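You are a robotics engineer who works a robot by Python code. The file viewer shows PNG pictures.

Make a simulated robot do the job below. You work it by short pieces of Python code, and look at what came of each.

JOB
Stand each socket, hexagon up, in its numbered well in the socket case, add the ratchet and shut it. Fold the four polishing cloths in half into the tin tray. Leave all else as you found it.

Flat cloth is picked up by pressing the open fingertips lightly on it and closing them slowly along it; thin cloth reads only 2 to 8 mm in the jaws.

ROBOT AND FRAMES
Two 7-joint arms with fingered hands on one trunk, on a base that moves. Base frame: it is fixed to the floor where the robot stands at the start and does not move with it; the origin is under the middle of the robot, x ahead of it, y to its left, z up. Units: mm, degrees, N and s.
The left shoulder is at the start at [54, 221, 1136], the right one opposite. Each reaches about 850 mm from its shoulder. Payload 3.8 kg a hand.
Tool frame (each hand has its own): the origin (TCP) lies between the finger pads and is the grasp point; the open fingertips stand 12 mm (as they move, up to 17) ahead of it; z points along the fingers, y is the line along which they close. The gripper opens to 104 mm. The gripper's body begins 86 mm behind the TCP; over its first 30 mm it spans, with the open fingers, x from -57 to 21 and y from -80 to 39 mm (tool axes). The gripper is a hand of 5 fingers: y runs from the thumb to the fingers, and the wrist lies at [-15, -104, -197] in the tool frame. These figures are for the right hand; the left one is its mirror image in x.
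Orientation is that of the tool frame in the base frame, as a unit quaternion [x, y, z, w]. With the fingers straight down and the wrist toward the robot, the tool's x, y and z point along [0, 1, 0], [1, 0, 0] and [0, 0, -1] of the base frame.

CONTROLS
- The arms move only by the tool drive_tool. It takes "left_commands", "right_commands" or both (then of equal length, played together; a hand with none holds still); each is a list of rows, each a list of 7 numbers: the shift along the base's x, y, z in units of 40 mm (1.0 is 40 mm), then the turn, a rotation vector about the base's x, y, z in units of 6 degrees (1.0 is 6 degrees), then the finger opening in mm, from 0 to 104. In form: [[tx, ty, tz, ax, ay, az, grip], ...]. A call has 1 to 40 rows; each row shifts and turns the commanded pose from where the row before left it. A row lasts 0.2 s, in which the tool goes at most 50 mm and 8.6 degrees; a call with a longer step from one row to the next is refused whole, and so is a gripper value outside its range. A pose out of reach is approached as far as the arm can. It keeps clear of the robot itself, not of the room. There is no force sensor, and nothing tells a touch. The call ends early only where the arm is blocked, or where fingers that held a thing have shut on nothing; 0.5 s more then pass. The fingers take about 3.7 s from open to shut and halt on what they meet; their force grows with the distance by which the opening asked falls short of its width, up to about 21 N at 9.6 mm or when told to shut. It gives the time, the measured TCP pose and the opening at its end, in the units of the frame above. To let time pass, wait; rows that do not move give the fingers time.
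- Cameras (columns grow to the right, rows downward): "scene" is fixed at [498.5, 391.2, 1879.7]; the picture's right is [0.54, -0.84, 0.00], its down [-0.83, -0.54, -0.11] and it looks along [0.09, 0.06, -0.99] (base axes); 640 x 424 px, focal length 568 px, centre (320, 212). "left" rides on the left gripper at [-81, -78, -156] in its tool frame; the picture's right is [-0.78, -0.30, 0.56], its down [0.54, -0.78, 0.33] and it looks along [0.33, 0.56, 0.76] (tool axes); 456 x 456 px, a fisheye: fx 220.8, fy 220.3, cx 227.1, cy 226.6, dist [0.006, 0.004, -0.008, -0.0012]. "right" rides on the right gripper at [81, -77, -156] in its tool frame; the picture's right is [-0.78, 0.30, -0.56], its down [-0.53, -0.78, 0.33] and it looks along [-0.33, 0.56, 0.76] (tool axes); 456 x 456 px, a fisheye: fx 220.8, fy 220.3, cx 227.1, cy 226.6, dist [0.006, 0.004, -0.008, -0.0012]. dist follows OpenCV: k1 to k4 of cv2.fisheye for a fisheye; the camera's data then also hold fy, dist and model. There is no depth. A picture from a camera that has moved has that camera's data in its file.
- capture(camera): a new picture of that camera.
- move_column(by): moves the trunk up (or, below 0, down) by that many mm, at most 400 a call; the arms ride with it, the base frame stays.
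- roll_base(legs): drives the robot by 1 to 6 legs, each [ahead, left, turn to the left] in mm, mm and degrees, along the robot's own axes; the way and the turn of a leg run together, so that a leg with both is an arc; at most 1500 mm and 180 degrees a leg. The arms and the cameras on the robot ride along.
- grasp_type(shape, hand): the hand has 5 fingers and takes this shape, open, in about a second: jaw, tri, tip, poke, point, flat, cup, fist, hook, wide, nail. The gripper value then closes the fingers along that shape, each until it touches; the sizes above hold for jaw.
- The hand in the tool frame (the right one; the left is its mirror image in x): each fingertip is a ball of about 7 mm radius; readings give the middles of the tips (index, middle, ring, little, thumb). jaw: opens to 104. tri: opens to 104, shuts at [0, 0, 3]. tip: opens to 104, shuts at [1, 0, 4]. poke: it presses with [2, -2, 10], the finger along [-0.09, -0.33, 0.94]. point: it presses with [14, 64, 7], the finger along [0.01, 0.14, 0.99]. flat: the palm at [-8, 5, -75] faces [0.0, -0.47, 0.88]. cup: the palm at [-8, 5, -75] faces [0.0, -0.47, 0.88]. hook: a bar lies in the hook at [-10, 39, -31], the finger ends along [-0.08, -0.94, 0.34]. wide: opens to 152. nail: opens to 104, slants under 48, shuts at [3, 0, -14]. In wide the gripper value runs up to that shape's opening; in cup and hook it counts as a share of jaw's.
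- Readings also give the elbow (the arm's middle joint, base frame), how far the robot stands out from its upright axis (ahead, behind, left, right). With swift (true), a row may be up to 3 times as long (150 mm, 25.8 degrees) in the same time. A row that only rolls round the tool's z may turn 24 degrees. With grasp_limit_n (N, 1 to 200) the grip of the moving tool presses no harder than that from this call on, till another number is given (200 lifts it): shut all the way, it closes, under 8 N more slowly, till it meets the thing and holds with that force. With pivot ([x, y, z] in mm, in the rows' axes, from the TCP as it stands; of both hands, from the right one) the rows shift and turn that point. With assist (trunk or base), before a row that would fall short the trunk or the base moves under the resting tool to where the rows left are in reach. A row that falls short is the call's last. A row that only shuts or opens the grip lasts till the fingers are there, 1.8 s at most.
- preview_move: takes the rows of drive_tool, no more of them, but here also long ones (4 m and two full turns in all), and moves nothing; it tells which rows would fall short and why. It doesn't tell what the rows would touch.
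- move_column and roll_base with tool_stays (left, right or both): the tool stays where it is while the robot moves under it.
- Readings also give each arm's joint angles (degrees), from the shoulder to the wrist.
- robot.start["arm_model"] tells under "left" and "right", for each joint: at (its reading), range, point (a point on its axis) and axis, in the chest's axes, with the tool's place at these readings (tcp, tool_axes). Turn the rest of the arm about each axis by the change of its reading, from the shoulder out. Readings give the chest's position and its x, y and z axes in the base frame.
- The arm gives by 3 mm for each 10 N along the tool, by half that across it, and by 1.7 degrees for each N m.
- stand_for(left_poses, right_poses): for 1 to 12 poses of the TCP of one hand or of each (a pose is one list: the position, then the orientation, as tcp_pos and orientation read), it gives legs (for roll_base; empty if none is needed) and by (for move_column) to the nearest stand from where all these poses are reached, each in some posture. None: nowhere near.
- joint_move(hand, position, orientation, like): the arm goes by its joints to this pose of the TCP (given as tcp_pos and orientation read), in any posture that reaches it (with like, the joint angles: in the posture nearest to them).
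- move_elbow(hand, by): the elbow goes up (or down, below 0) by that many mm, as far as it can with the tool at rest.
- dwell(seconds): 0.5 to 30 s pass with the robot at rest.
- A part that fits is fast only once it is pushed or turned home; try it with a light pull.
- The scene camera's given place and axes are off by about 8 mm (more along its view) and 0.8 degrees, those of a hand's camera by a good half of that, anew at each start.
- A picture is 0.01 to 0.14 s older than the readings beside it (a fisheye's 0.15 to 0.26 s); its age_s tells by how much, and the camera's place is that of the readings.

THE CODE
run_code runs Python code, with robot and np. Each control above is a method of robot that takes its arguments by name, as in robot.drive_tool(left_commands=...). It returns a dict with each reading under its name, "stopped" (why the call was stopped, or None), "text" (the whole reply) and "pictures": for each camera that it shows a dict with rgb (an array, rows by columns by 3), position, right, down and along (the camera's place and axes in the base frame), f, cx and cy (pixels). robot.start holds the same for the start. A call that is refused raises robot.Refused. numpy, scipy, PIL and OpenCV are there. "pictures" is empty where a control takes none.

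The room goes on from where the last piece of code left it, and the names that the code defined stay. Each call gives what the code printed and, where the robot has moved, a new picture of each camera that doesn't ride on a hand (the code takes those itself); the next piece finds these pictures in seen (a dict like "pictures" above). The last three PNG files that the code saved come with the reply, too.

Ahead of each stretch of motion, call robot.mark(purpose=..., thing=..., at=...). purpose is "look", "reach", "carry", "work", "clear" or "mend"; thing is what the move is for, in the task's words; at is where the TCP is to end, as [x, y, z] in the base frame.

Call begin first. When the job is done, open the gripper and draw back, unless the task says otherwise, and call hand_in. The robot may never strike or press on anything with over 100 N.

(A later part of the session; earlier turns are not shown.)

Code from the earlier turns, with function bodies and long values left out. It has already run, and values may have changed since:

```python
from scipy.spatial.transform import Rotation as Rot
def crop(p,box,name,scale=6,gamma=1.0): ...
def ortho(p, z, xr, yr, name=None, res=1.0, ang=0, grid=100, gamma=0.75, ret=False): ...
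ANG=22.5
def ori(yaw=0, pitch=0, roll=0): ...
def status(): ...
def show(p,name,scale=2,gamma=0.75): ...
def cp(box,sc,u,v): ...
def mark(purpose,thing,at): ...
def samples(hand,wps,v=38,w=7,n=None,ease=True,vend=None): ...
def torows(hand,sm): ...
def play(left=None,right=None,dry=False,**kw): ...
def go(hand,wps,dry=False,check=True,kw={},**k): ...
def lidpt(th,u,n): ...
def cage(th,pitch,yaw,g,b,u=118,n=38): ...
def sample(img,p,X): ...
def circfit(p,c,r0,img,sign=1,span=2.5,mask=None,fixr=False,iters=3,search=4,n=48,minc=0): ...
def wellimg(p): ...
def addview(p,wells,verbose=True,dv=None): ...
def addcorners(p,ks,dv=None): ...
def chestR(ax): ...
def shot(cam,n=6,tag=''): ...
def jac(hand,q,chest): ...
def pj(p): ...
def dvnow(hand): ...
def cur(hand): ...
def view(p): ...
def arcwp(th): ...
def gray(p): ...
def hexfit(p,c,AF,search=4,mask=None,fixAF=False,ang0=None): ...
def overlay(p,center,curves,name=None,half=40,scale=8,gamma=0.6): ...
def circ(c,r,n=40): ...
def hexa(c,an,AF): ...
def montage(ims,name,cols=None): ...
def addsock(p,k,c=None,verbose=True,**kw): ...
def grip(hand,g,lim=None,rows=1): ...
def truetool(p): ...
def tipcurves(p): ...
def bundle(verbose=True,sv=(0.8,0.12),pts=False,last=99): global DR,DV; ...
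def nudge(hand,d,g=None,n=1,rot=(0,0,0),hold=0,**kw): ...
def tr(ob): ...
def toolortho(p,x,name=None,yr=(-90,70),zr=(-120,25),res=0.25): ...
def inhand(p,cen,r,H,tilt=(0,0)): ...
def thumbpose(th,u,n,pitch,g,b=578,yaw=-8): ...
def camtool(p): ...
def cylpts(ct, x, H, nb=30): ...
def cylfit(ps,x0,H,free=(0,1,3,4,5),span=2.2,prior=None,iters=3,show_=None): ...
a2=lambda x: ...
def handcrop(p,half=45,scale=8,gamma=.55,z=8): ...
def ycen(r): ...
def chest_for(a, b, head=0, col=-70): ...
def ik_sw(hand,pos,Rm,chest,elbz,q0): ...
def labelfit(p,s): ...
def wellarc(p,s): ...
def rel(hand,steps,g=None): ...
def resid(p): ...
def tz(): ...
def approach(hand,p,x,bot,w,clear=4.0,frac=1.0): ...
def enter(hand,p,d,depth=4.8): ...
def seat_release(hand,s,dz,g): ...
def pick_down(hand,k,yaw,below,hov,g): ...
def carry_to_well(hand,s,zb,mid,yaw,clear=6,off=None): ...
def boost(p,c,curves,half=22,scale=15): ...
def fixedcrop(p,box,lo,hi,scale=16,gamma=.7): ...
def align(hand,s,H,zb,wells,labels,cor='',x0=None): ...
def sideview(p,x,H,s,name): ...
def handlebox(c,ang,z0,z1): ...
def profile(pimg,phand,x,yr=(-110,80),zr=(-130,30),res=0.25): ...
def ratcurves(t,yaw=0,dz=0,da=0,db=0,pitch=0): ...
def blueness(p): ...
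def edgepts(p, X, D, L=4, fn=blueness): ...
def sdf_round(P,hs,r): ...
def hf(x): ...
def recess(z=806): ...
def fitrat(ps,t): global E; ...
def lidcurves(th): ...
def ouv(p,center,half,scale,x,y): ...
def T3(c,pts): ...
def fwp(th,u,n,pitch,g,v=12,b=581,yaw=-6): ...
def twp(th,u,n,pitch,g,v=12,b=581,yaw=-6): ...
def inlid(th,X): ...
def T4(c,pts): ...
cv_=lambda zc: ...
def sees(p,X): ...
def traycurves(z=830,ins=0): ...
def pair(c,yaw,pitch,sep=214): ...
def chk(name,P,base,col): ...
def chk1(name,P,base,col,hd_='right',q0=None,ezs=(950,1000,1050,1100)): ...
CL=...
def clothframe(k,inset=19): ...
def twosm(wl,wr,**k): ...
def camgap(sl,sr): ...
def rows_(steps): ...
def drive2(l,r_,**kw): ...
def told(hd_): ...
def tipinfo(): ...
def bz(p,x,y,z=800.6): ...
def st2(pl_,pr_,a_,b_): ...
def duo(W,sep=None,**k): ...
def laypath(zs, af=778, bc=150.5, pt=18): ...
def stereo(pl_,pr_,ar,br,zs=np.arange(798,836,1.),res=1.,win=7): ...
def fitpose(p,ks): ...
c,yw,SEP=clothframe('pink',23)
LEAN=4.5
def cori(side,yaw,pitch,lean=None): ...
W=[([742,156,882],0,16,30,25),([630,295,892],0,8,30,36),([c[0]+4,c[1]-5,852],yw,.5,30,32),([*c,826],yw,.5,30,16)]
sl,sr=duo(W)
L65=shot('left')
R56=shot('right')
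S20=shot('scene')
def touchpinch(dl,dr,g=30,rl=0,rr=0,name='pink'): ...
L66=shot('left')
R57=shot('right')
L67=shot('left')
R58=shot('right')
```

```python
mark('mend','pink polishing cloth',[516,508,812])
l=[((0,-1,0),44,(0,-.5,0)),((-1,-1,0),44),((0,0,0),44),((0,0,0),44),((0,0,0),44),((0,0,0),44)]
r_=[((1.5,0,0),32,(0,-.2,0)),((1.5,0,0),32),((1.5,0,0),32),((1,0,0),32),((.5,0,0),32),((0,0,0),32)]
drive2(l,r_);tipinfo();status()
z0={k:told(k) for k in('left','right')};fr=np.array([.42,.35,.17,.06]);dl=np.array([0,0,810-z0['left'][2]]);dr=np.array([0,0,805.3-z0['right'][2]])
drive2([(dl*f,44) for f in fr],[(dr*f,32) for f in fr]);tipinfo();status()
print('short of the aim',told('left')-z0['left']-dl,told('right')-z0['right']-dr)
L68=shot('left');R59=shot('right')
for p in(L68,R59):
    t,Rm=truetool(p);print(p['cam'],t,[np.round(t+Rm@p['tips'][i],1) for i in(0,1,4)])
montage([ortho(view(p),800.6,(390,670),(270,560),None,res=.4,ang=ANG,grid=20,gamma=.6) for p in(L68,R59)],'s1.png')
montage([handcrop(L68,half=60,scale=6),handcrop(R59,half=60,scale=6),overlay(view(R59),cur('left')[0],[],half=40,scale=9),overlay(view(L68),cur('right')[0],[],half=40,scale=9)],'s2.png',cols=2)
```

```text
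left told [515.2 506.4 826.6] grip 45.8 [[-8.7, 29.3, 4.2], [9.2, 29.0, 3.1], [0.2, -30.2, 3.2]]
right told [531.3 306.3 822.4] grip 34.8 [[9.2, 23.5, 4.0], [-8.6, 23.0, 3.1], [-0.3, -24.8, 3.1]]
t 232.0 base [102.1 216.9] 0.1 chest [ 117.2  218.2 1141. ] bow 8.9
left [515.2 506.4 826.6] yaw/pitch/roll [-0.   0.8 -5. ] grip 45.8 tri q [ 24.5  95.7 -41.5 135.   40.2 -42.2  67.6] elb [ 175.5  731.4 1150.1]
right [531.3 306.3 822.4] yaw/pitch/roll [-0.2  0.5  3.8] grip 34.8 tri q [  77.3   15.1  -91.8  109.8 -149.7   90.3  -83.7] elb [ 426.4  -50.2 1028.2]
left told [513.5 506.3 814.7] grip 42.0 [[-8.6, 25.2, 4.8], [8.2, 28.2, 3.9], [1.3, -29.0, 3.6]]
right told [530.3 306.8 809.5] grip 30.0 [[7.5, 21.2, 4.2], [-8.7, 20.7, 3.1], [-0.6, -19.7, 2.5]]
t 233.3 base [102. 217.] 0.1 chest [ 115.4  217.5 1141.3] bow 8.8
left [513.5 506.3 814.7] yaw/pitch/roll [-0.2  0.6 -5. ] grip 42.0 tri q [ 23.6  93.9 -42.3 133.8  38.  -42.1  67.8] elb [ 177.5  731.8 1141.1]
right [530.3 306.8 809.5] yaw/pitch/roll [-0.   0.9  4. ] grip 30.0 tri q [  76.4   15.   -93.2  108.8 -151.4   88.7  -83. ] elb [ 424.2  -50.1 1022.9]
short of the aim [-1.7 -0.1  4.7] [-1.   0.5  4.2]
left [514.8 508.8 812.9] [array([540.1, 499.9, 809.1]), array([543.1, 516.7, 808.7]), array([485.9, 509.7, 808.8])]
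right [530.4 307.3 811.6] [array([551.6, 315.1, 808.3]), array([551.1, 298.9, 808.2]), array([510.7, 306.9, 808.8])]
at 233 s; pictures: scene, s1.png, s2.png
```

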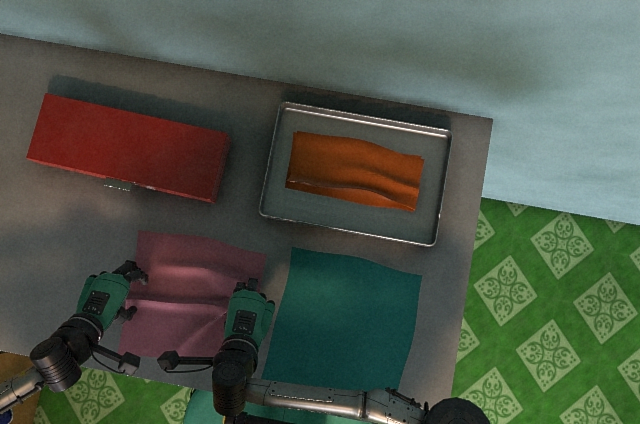

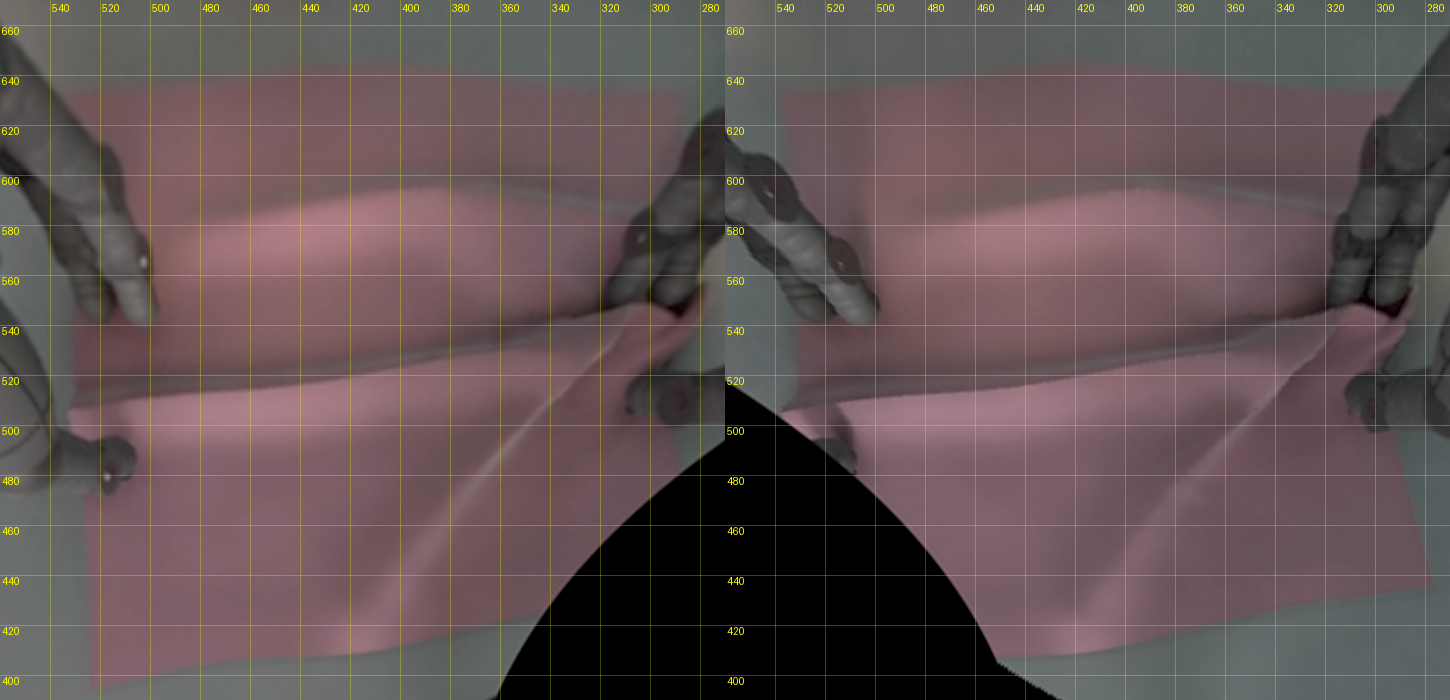

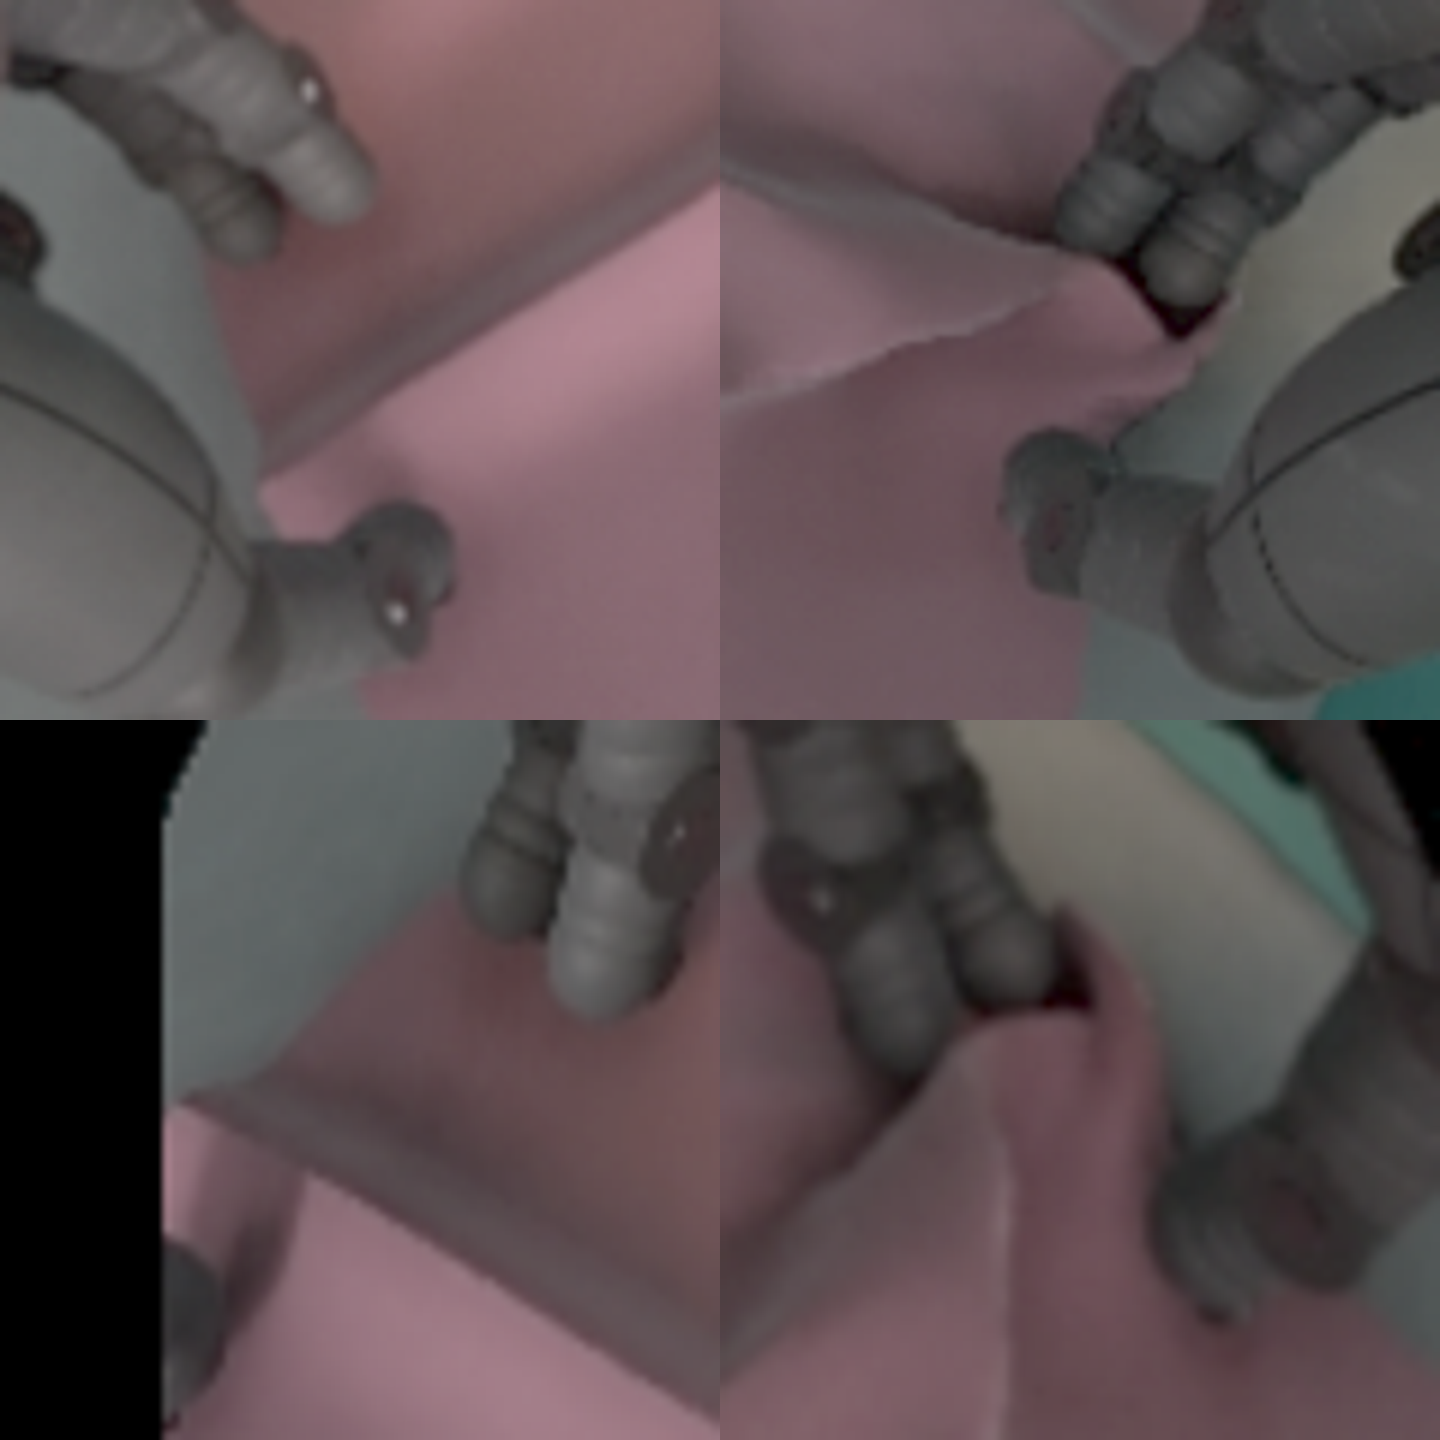

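```python
mark('mend','pink polishing cloth',cur('left')[0])
gl=[39,35,31,27,23,19,15,11,0,0];gr=[30,30,27,24,21,18,15,11,0,0]
drive2([((0,0,0),x) for x in gl],[((0,0,0),x) for x in gr],grasp_limit_n=20);tipinfo()
L69=shot('left');R60=shot('right')
for p in(L69,R60):
    t,Rm=truetool(p);print(p['cam'],t,[np.round(t+Rm@p['tips'][i],1) for i in(0,1,4)])
montage([ortho(view(p),800.6,(390,670),(270,560),None,res=.4,ang=ANG,grid=20,gamma=.6) for p in(L69,R60)],'t1.png')
montage([handcrop(L69,half=60,scale=6),handcrop(R60,half=60,scale=6),overlay(view(R60),cur('left')[0],[],half=40,scale=9),overlay(view(L69),cur('right')[0],[],half=40,scale=9)],'t2.png',cols=2)
```

```text
left told [514.6 506.2 813.1] grip 8.4 [[-7.9, 8.9, 3.1], [9.5, 8.3, 1.8], [-2.2, -2.8, -0.6]]
right told [531.6 306.6 808.3] grip 10.6 [[8.4, 9.2, 1.7], [-8.2, 10.2, 1.8], [0.4, -3.3, -0.5]]
left [515.9 508.7 811.3] [array([524.8, 500.6, 809. ]), array([524.2, 518. , 808.8]), array([513. , 506.5, 812. ])]
right [531.7 307.1 810.4] [array([540.9, 315.6, 809.5]), array([541.9, 299.1, 808.1]), array([528.4, 307.5, 810.9])]
at 237 s; pictures: scene, t1.png, t2.png
```

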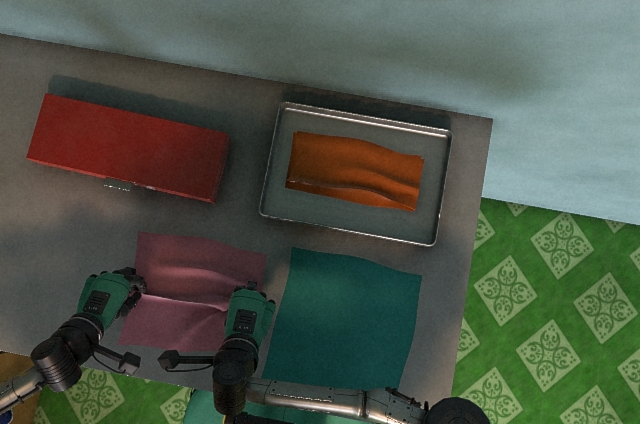

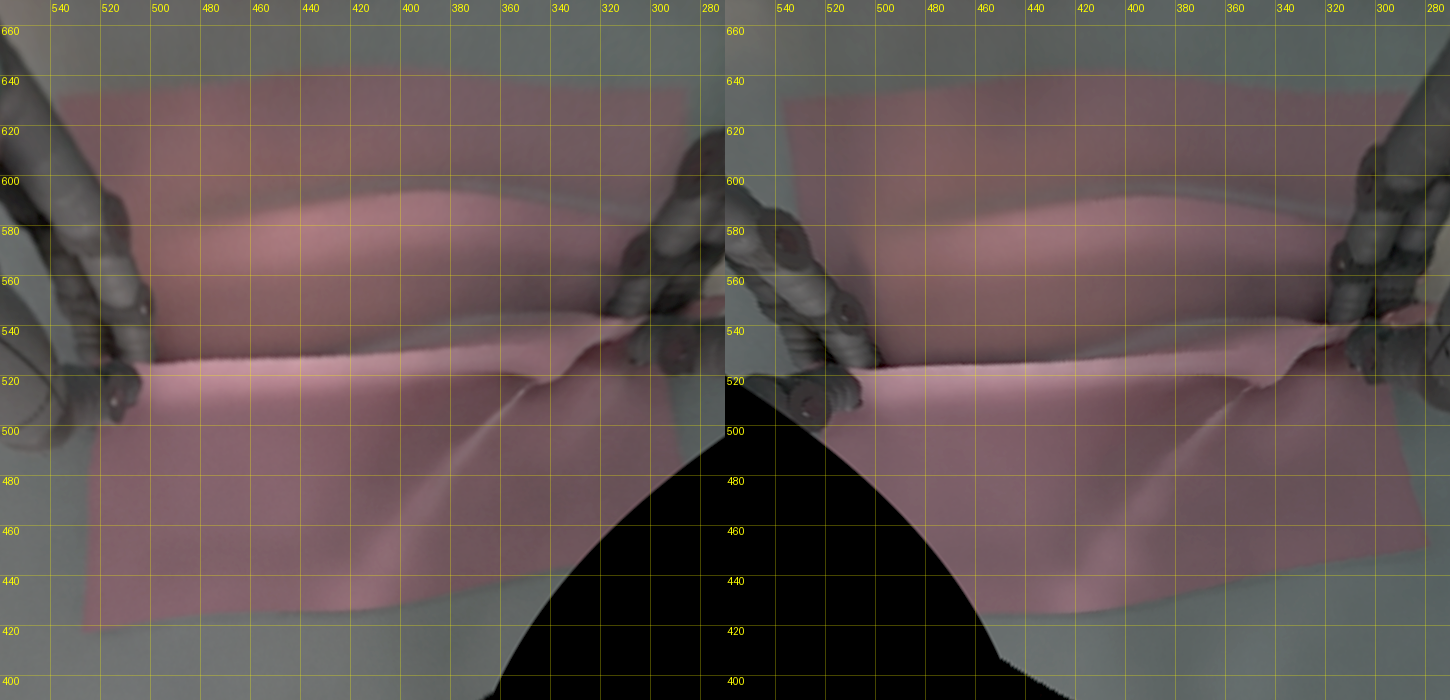

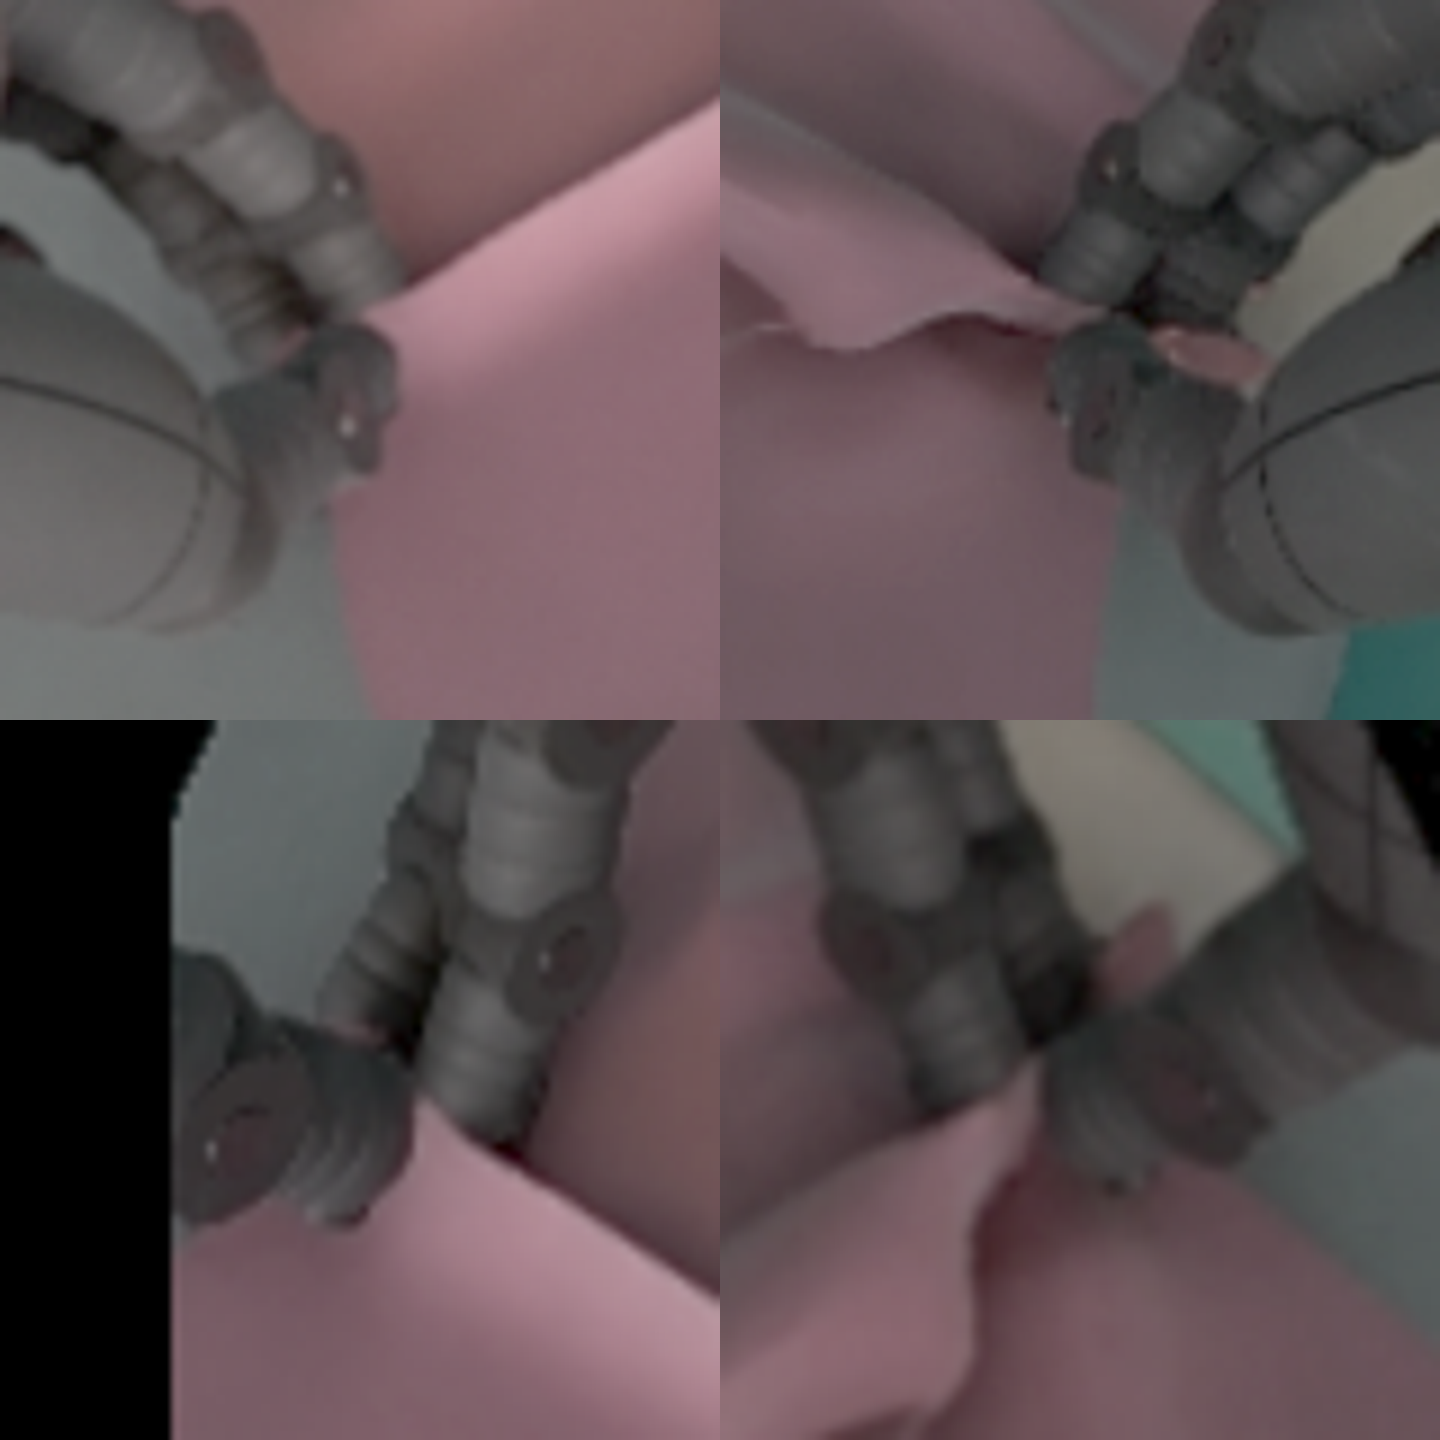

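```python
def liftcarry(W,zl=912,dry=False):
    pl,_=cur('left');pr,_=cur('right');c=(pl+pr)/2
    wl=[(pl+[0,0,27],None,0,12)];wr=[(pr+[0,0,27],None,0,12)]
    for cc,yaw,pt,g,v in [([c[0]+8,c[1],zl],0,1,0,22)]+W:
        P=pair(cc,yaw,pt,SEP);wl.append((*P['left'],g,v));wr.append((*P['right'],g,v))
    sl,sr=twosm(wl,wr);print(camgap(sl,sr).min(),[round(float(np.linalg.norm(a_[0]-b_[0]))) for a_,b_ in zip(sl,sr)])
    ok=play(sl,sr,dry=True)
    if ok and not dry: play(sl,sr);status();tipinfo()
    return ok
SEP=205
mark('carry','pink polishing cloth',[772,253,826])
liftcarry([([565,375,962],0,3,0,26),([640,255,972],0,8,0,32),([760,168,972],0,14,0,32),([866,150.5,962],0,18,0,30),([880,150.5,932],0,18,0,18)])
L70=shot('left');R61=shot('right');S23=shot('scene')
crop(S23,(220,70,480,290),'u0.png',4,.7);show(L70,'u1.png');show(R61,'u2.png')
```

```text
64.0 [202, 202, 202, 203, 203, 204, 206, 206, 205, 206, 206, 206, 205, 205, 205, 205, 205, 205, 205, 205, 205, 205, 205, 205, 205]
25 rows: ['every row is in reach']
["left joints allow a turn about the tool's z of: [40.0, -40.0]", "right joints allow a turn about the tool's z of: [60.0, -20.0]"]
t 242.8 base [102.1 216.9] 0.1 chest [ 117.4  218.2 1141.9] bow 8.8
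left [880.2 250.2 930.8] yaw/pitch/roll [-1.6 17.6 -4.4] grip 4.6 tri q [ 78.3   5.4 -54.   49.   22.2 -52.4  42.4] elb [ 437.   443.4 1049. ]
right [879.8  47.5 926.3] yaw/pitch/roll [ 1.3 17.6  4.2] grip 3.0 tri q [  87.4   29.2  -78.8   59.8 -132.8   42.4 -135.2] elb [ 421.4 -119.3 1088.9]
left told [880.2 250.2 930.8] grip 4.6 [[-8.2, 8.4, 3.9], [9.0, 5.4, 0.1], [-3.2, -3.1, 0.0]]
right told [879.8  47.5 926.3] grip 3.0 [[9.7, 7.9, 4.8], [-7.8, 6.9, 3.8], [2.2, -4.4, 1.1]]
at 243 s; pictures: scene, u0.png, u1.png, u2.png
```

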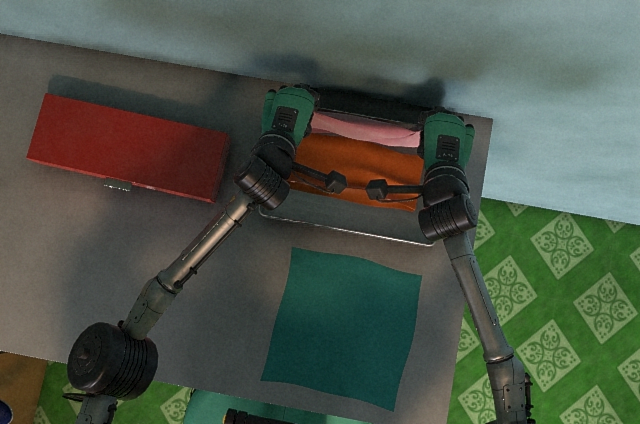

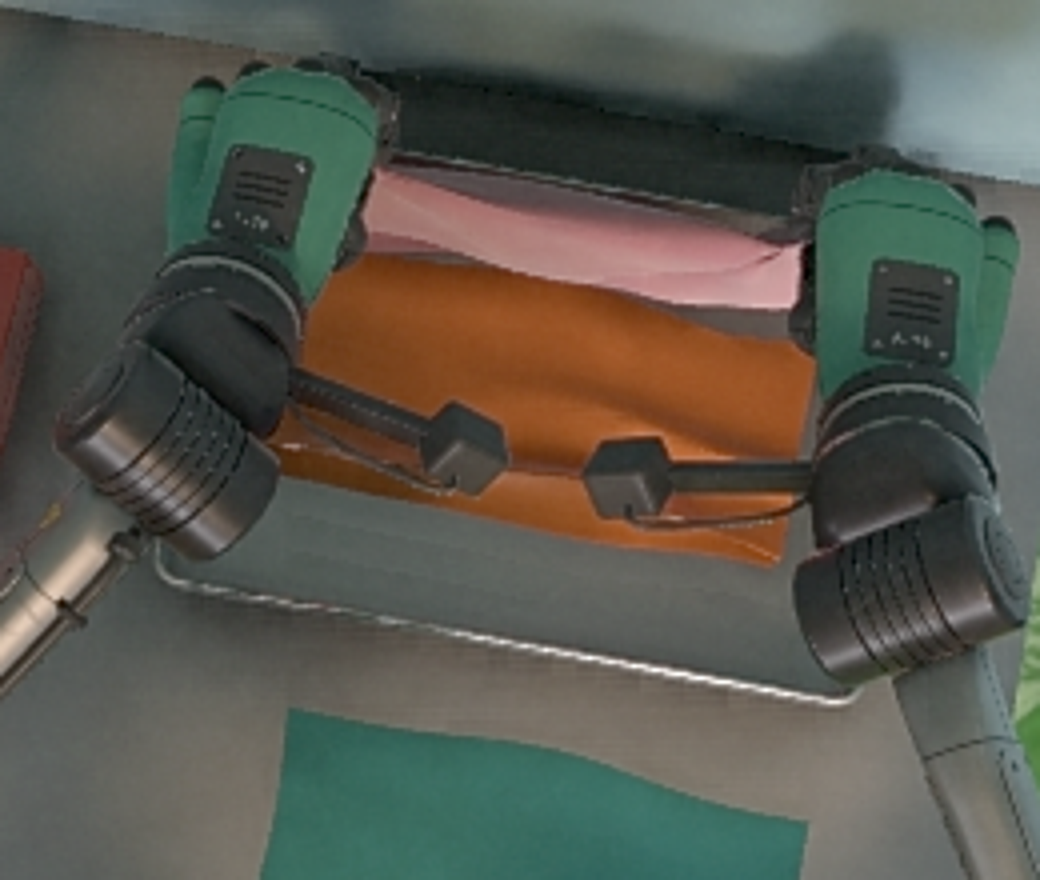

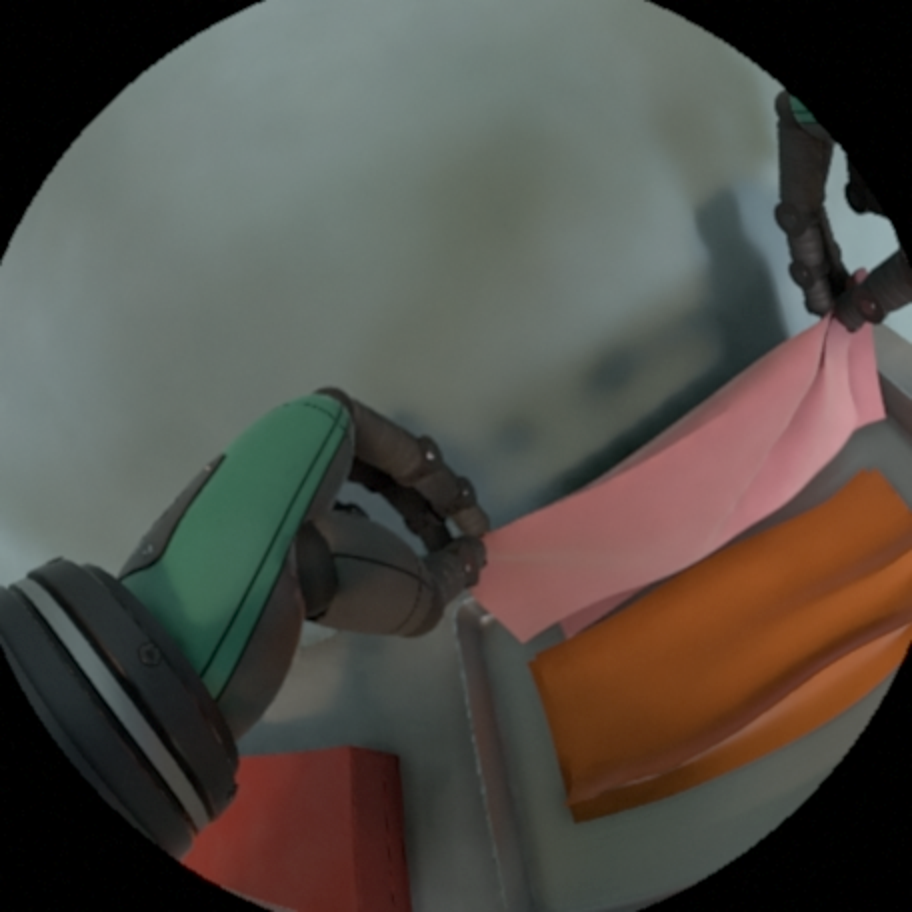

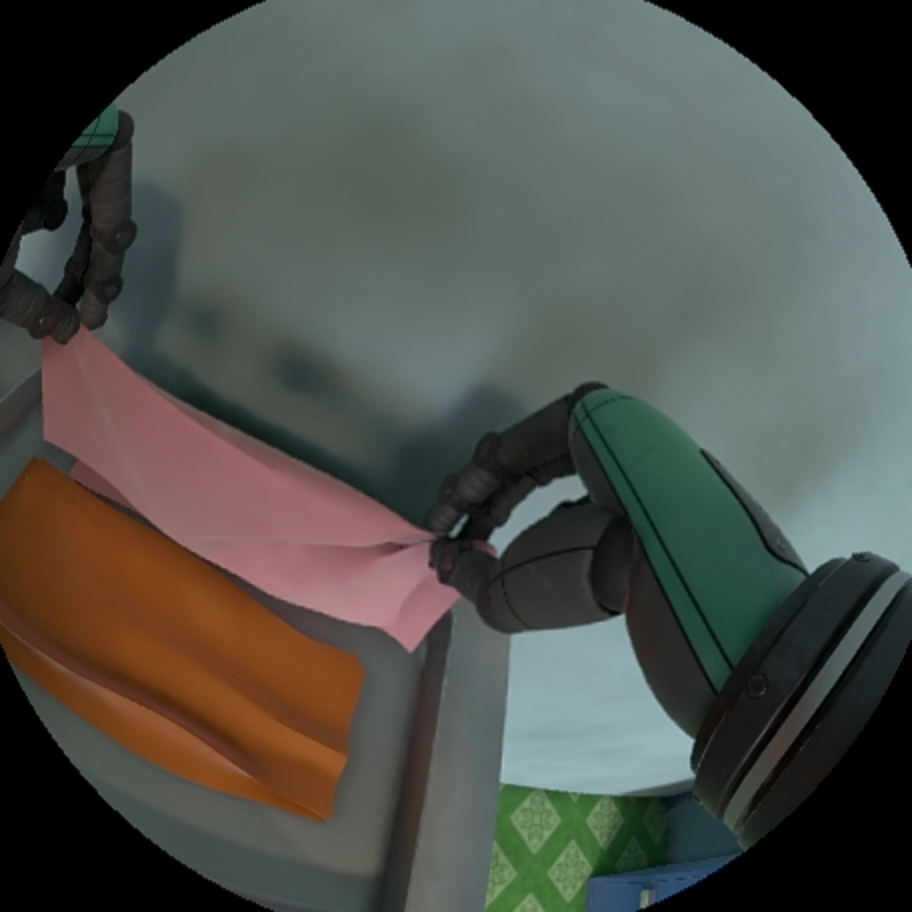

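```python
for n_,a_,b_ in(('far layer L',(568,638),(69,476)),('near L',(524,641),(45,440)),('near R',(885,417),(411,652)),('orange far L',(530,663),(34,458)),('orange far R',(880,473),(365,668))): print(n_,st2(L70,R61,a_,b_))
crop(L70,(225,130,456,345),'v1.png',5,.6);crop(R61,(5,150,250,345),'v2.png',5,.6)
```

```text
far layer L (array([878.5, 254.5, 800.5]), [0.4, 0.4])
near L (array([881.1, 277.8, 816.7]), [1.1, 1.1])
near R (array([875.7,  11.8, 831.8]), [0.7, 0.7])
orange far L (array([871.9, 283.4, 802. ]), [0.5, 0.5])
orange far R (array([859.4,  31.5, 813. ]), [1.4, 1.4])
at 243 s; pictures: v1.png, v2.png
```

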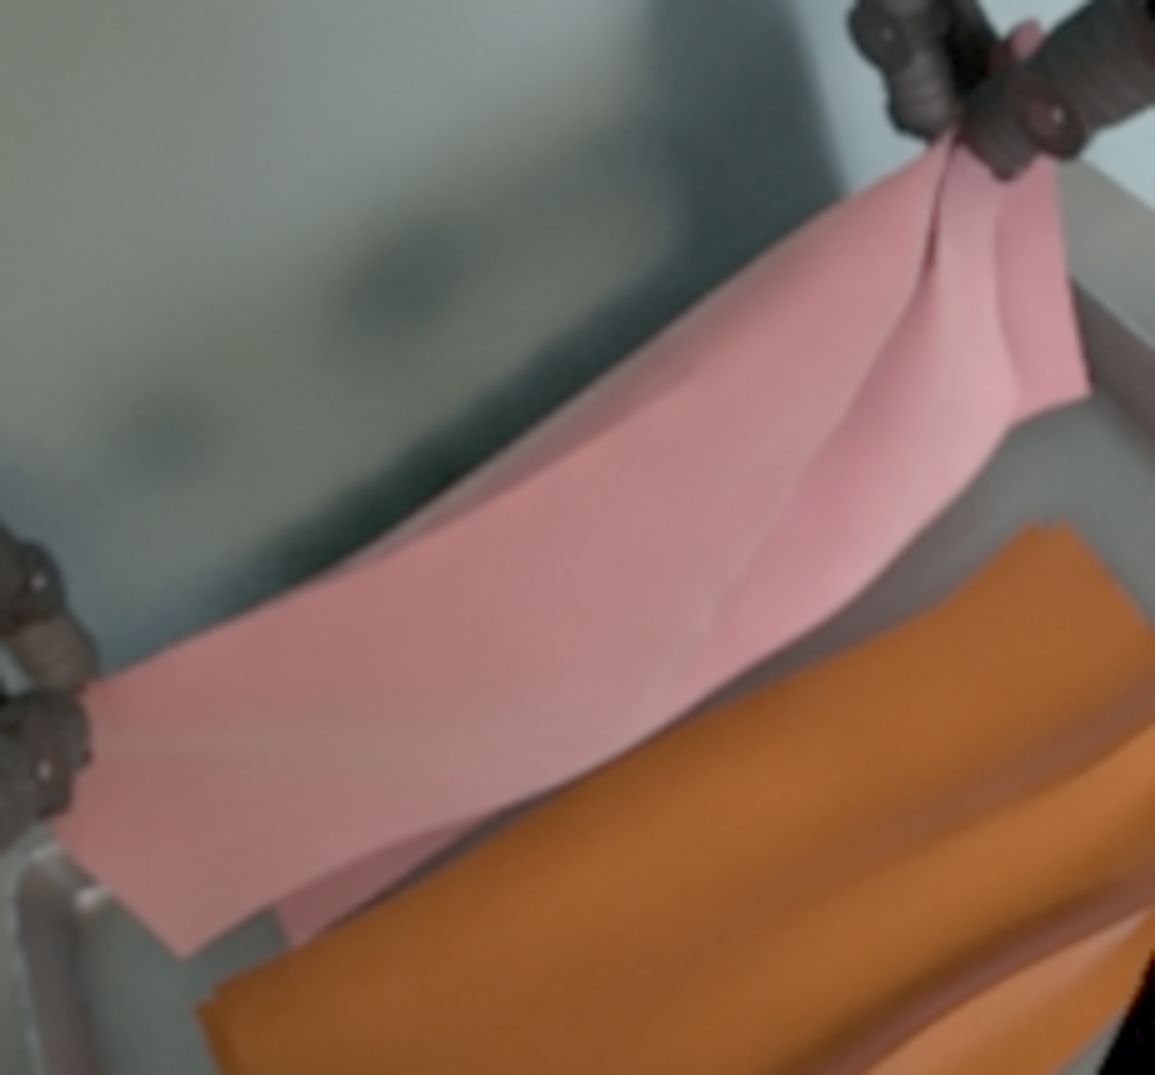

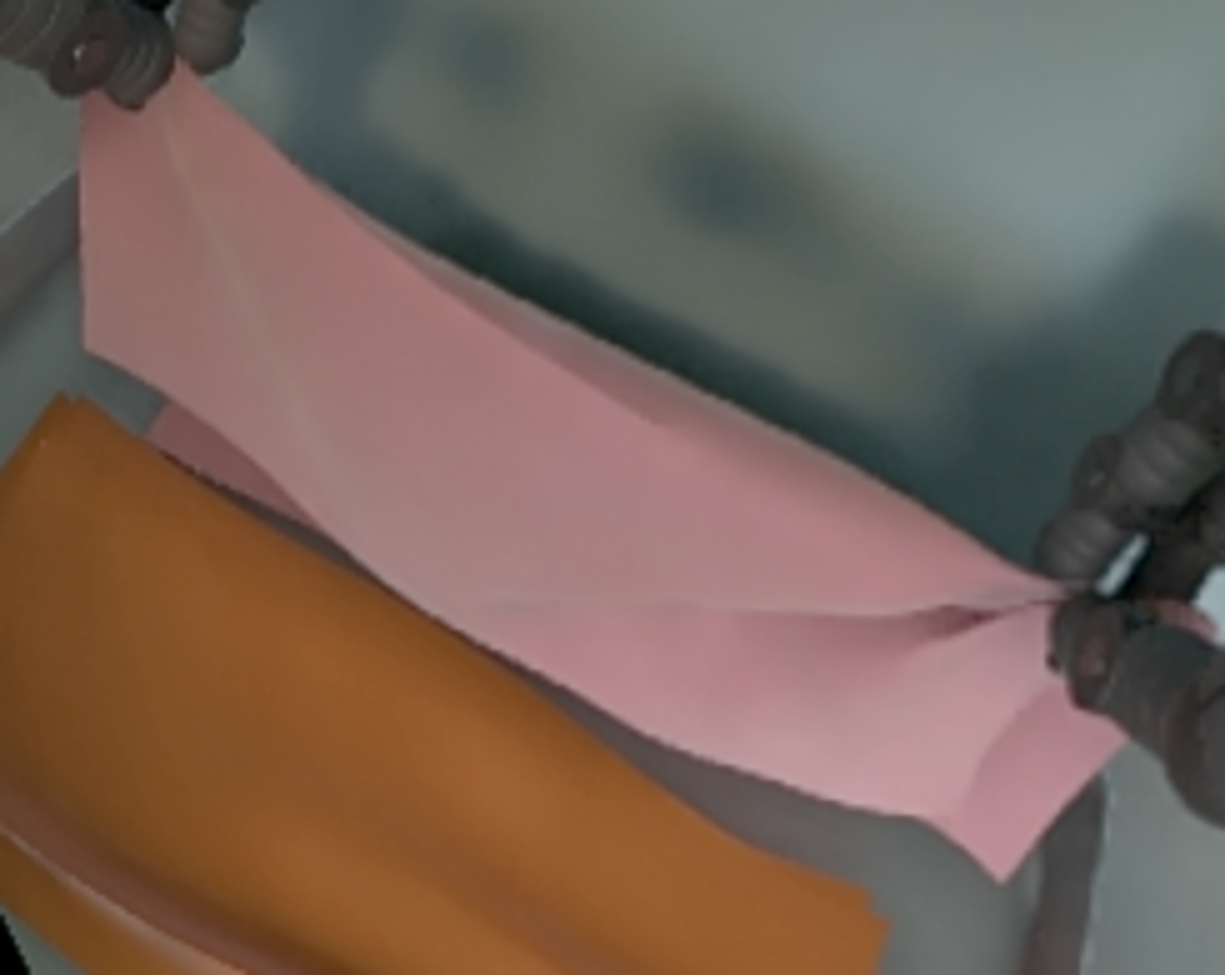

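```python
bc=152
W=[([862,bc,917],0,18,0,14),([825,bc,882],0,18,0,14),([790,bc,849],0,18,0,14),([771,bc,832],0,18,0,10),([762,bc,824],0,18,0,7)]
sl,sr=duo(W);assert play(sl,sr,dry=True);play(sl,sr);status();tipinfo();print(cur('left')[0],cur('right')[0])
L71=shot('left');R62=shot('right');S24=shot('scene')
ortho(view(S24),808,(690,930),(-30,330),'w0.png',res=.3,ang=ANG,grid=20,gamma=.6);show(L71,'w1.png');show(R62,'w2.png')
```

```text
15 rows: ['every row is in reach']
["left joints allow a turn about the tool's z of: [120.0, -100.0]", "right joints allow a turn about the tool's z of: [130.0, -30.0]"]
t 246.7 base [102.1 216.9] 0.1 chest [ 117.3  218.2 1141.5] bow 8.8
left [760.5 253.3 827.2] yaw/pitch/roll [-1.7 18.2 -4.9] grip 4.6 tri q [ 56.3  21.6 -58.3  85.9   7.4 -59.9  60.3] elb [373.9 523.7 957. ]
right [761.3  47.8 819.6] yaw/pitch/roll [ 1.4 17.9  3.8] grip 3.0 tri q [  71.8   46.2  -80.7   92.1 -158.8   45.8 -108.6] elb [ 358.3 -193.9 1039. ]
left told [760.5 253.3 827.2] grip 4.6 [[-8.2, 8.4, 3.9], [9.0, 5.4, 0.1], [-3.2, -3.1, 0.0]]
right told [761.3  47.8 819.6] grip 3.0 [[9.7, 7.9, 4.8], [-7.8, 6.9, 3.8], [2.2, -4.4, 1.1]]
[761.1 254.  824.8] [762.3  49.4 823.6]
at 247 s; pictures: scene, w0.png, w1.png, w2.png
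```

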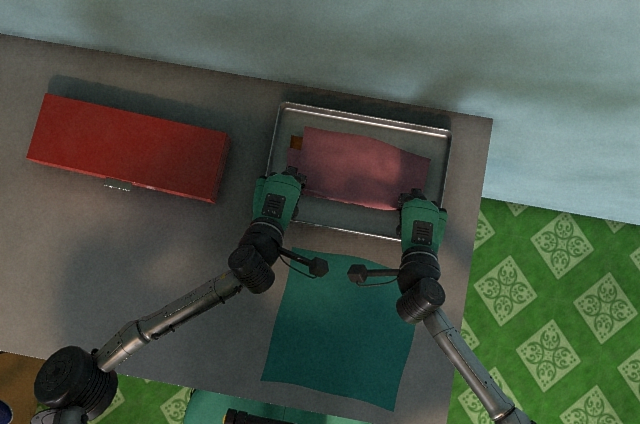

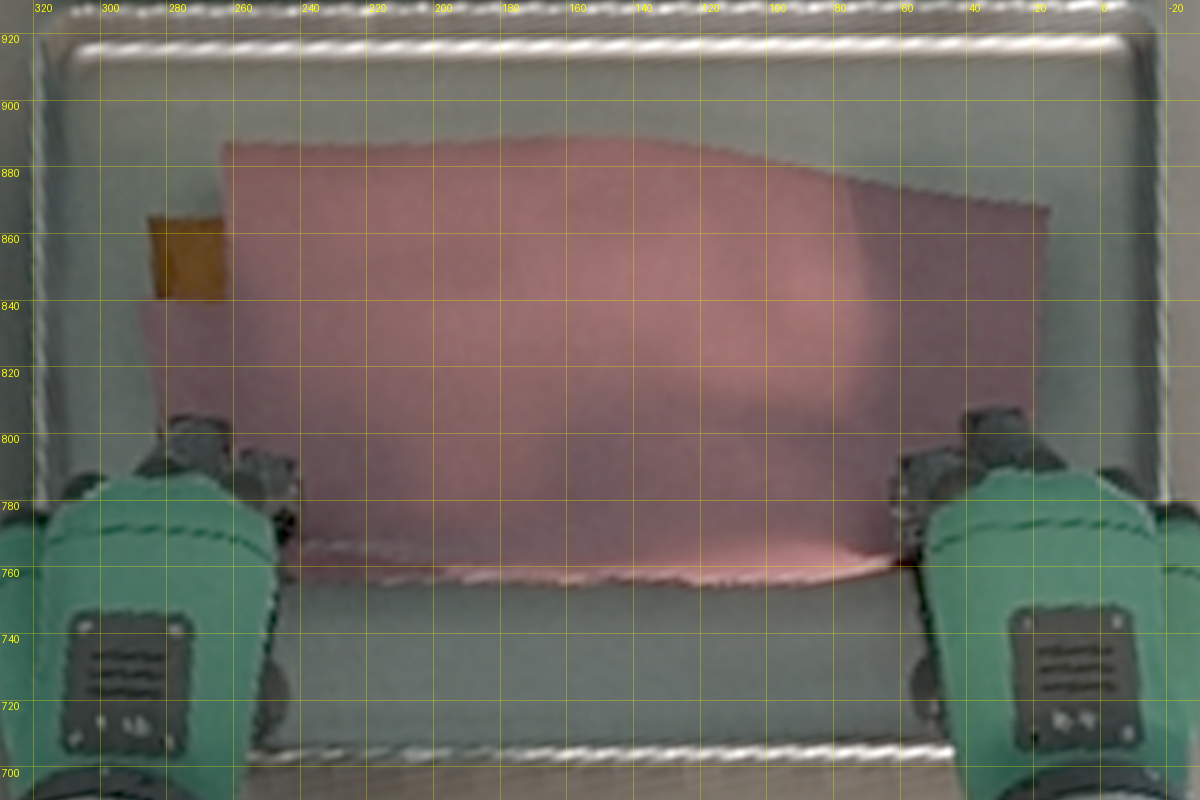

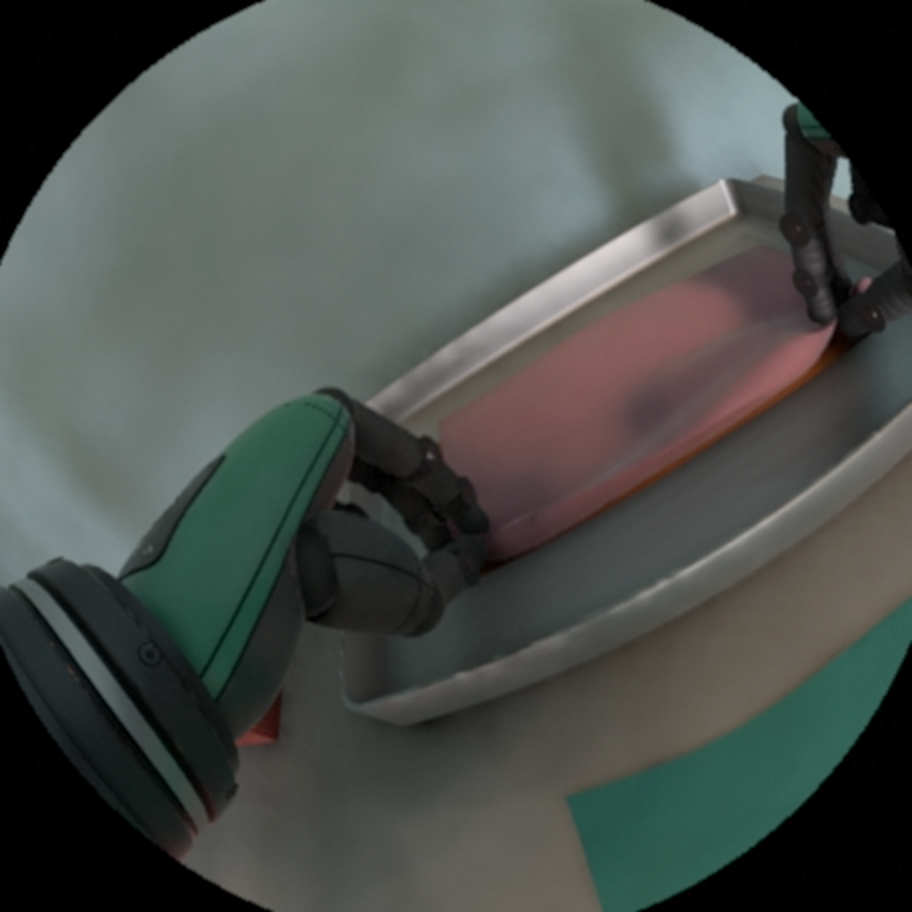

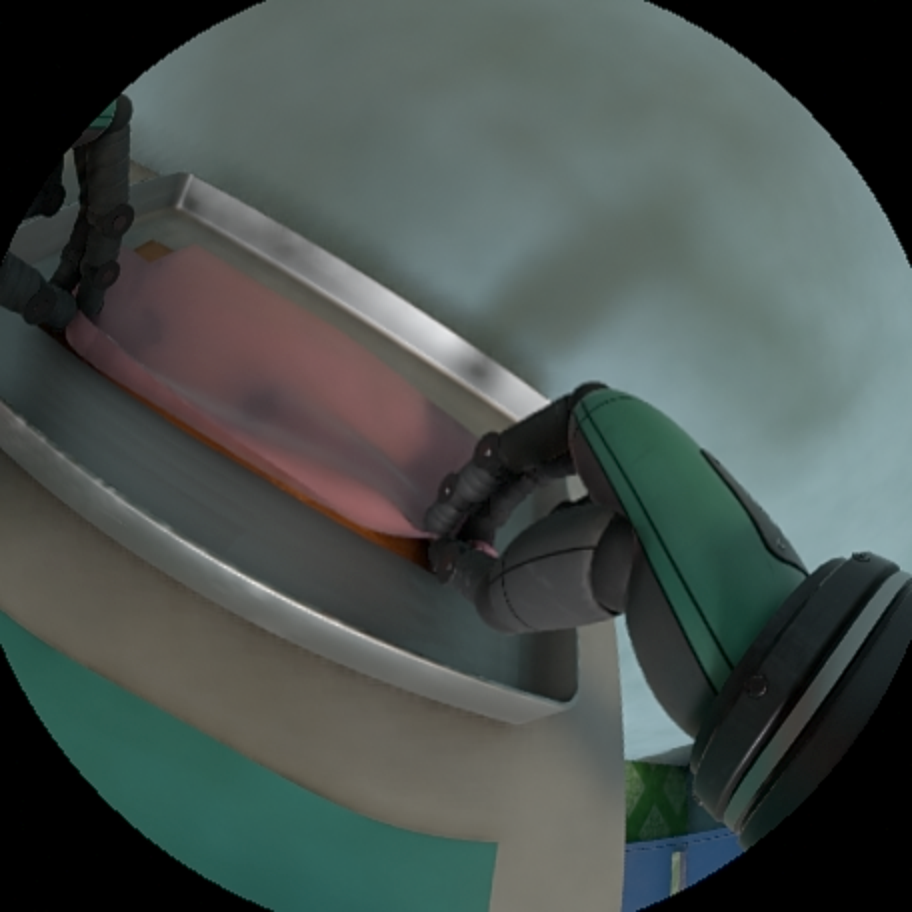

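```python
mark('work','pink polishing cloth',[737,270,838])
W=[([752,160,834],0,13,0,8),([737,168,838],0,7,0,7)]
sl,sr=duo(W);assert play(sl,sr,dry=True);play(sl,sr);status();tipinfo();print(cur('left')[0],cur('right')[0])
L72=shot('left');R63=shot('right');S25=shot('scene')
ortho(view(S25),808,(690,930),(-30,330),'x0.png',res=.3,ang=ANG,grid=20,gamma=.6);crop(L72,(200,90,456,330),'x1.png',4,.6);crop(R63,(0,90,256,330),'x2.png',4,.6)
```

```text
7 rows: ['every row is in reach']
["left joints allow a turn about the tool's z of: [110.0, -100.0]", "right joints allow a turn about the tool's z of: [120.0, -30.0]"]
t 249.2 base [102.1 216.9] 0.1 chest [ 117.5  218.3 1141.5] bow 8.8
left [736.5 269.8 840.1] yaw/pitch/roll [-0.9  7.1 -5. ] grip 4.6 tri q [ 58.8  23.5 -55.2  88.5  21.7 -69.7  52.8] elb [379.9 533.2 969.9]
right [735.7  64.  833.6] yaw/pitch/roll [0.4 7.  3.4] grip 3.0 tri q [  77.2   44.8  -81.3   93.5 -141.8   55.7 -117.5] elb [ 370.7 -187.1 1056.1]
left told [736.5 269.8 840.1] grip 4.6 [[-8.2, 8.4, 3.9], [9.0, 5.4, 0.1], [-3.2, -3.1, 0.0]]
right told [735.7  64.  833.6] grip 3.0 [[9.7, 7.9, 4.8], [-7.8, 6.9, 3.8], [1.9, -5.2, 1.6]]
[737.3 270.6 837.6] [736.4  65.8 837.5]
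at 249 s; pictures: scene, x0.png, x1.png, x2.png
```

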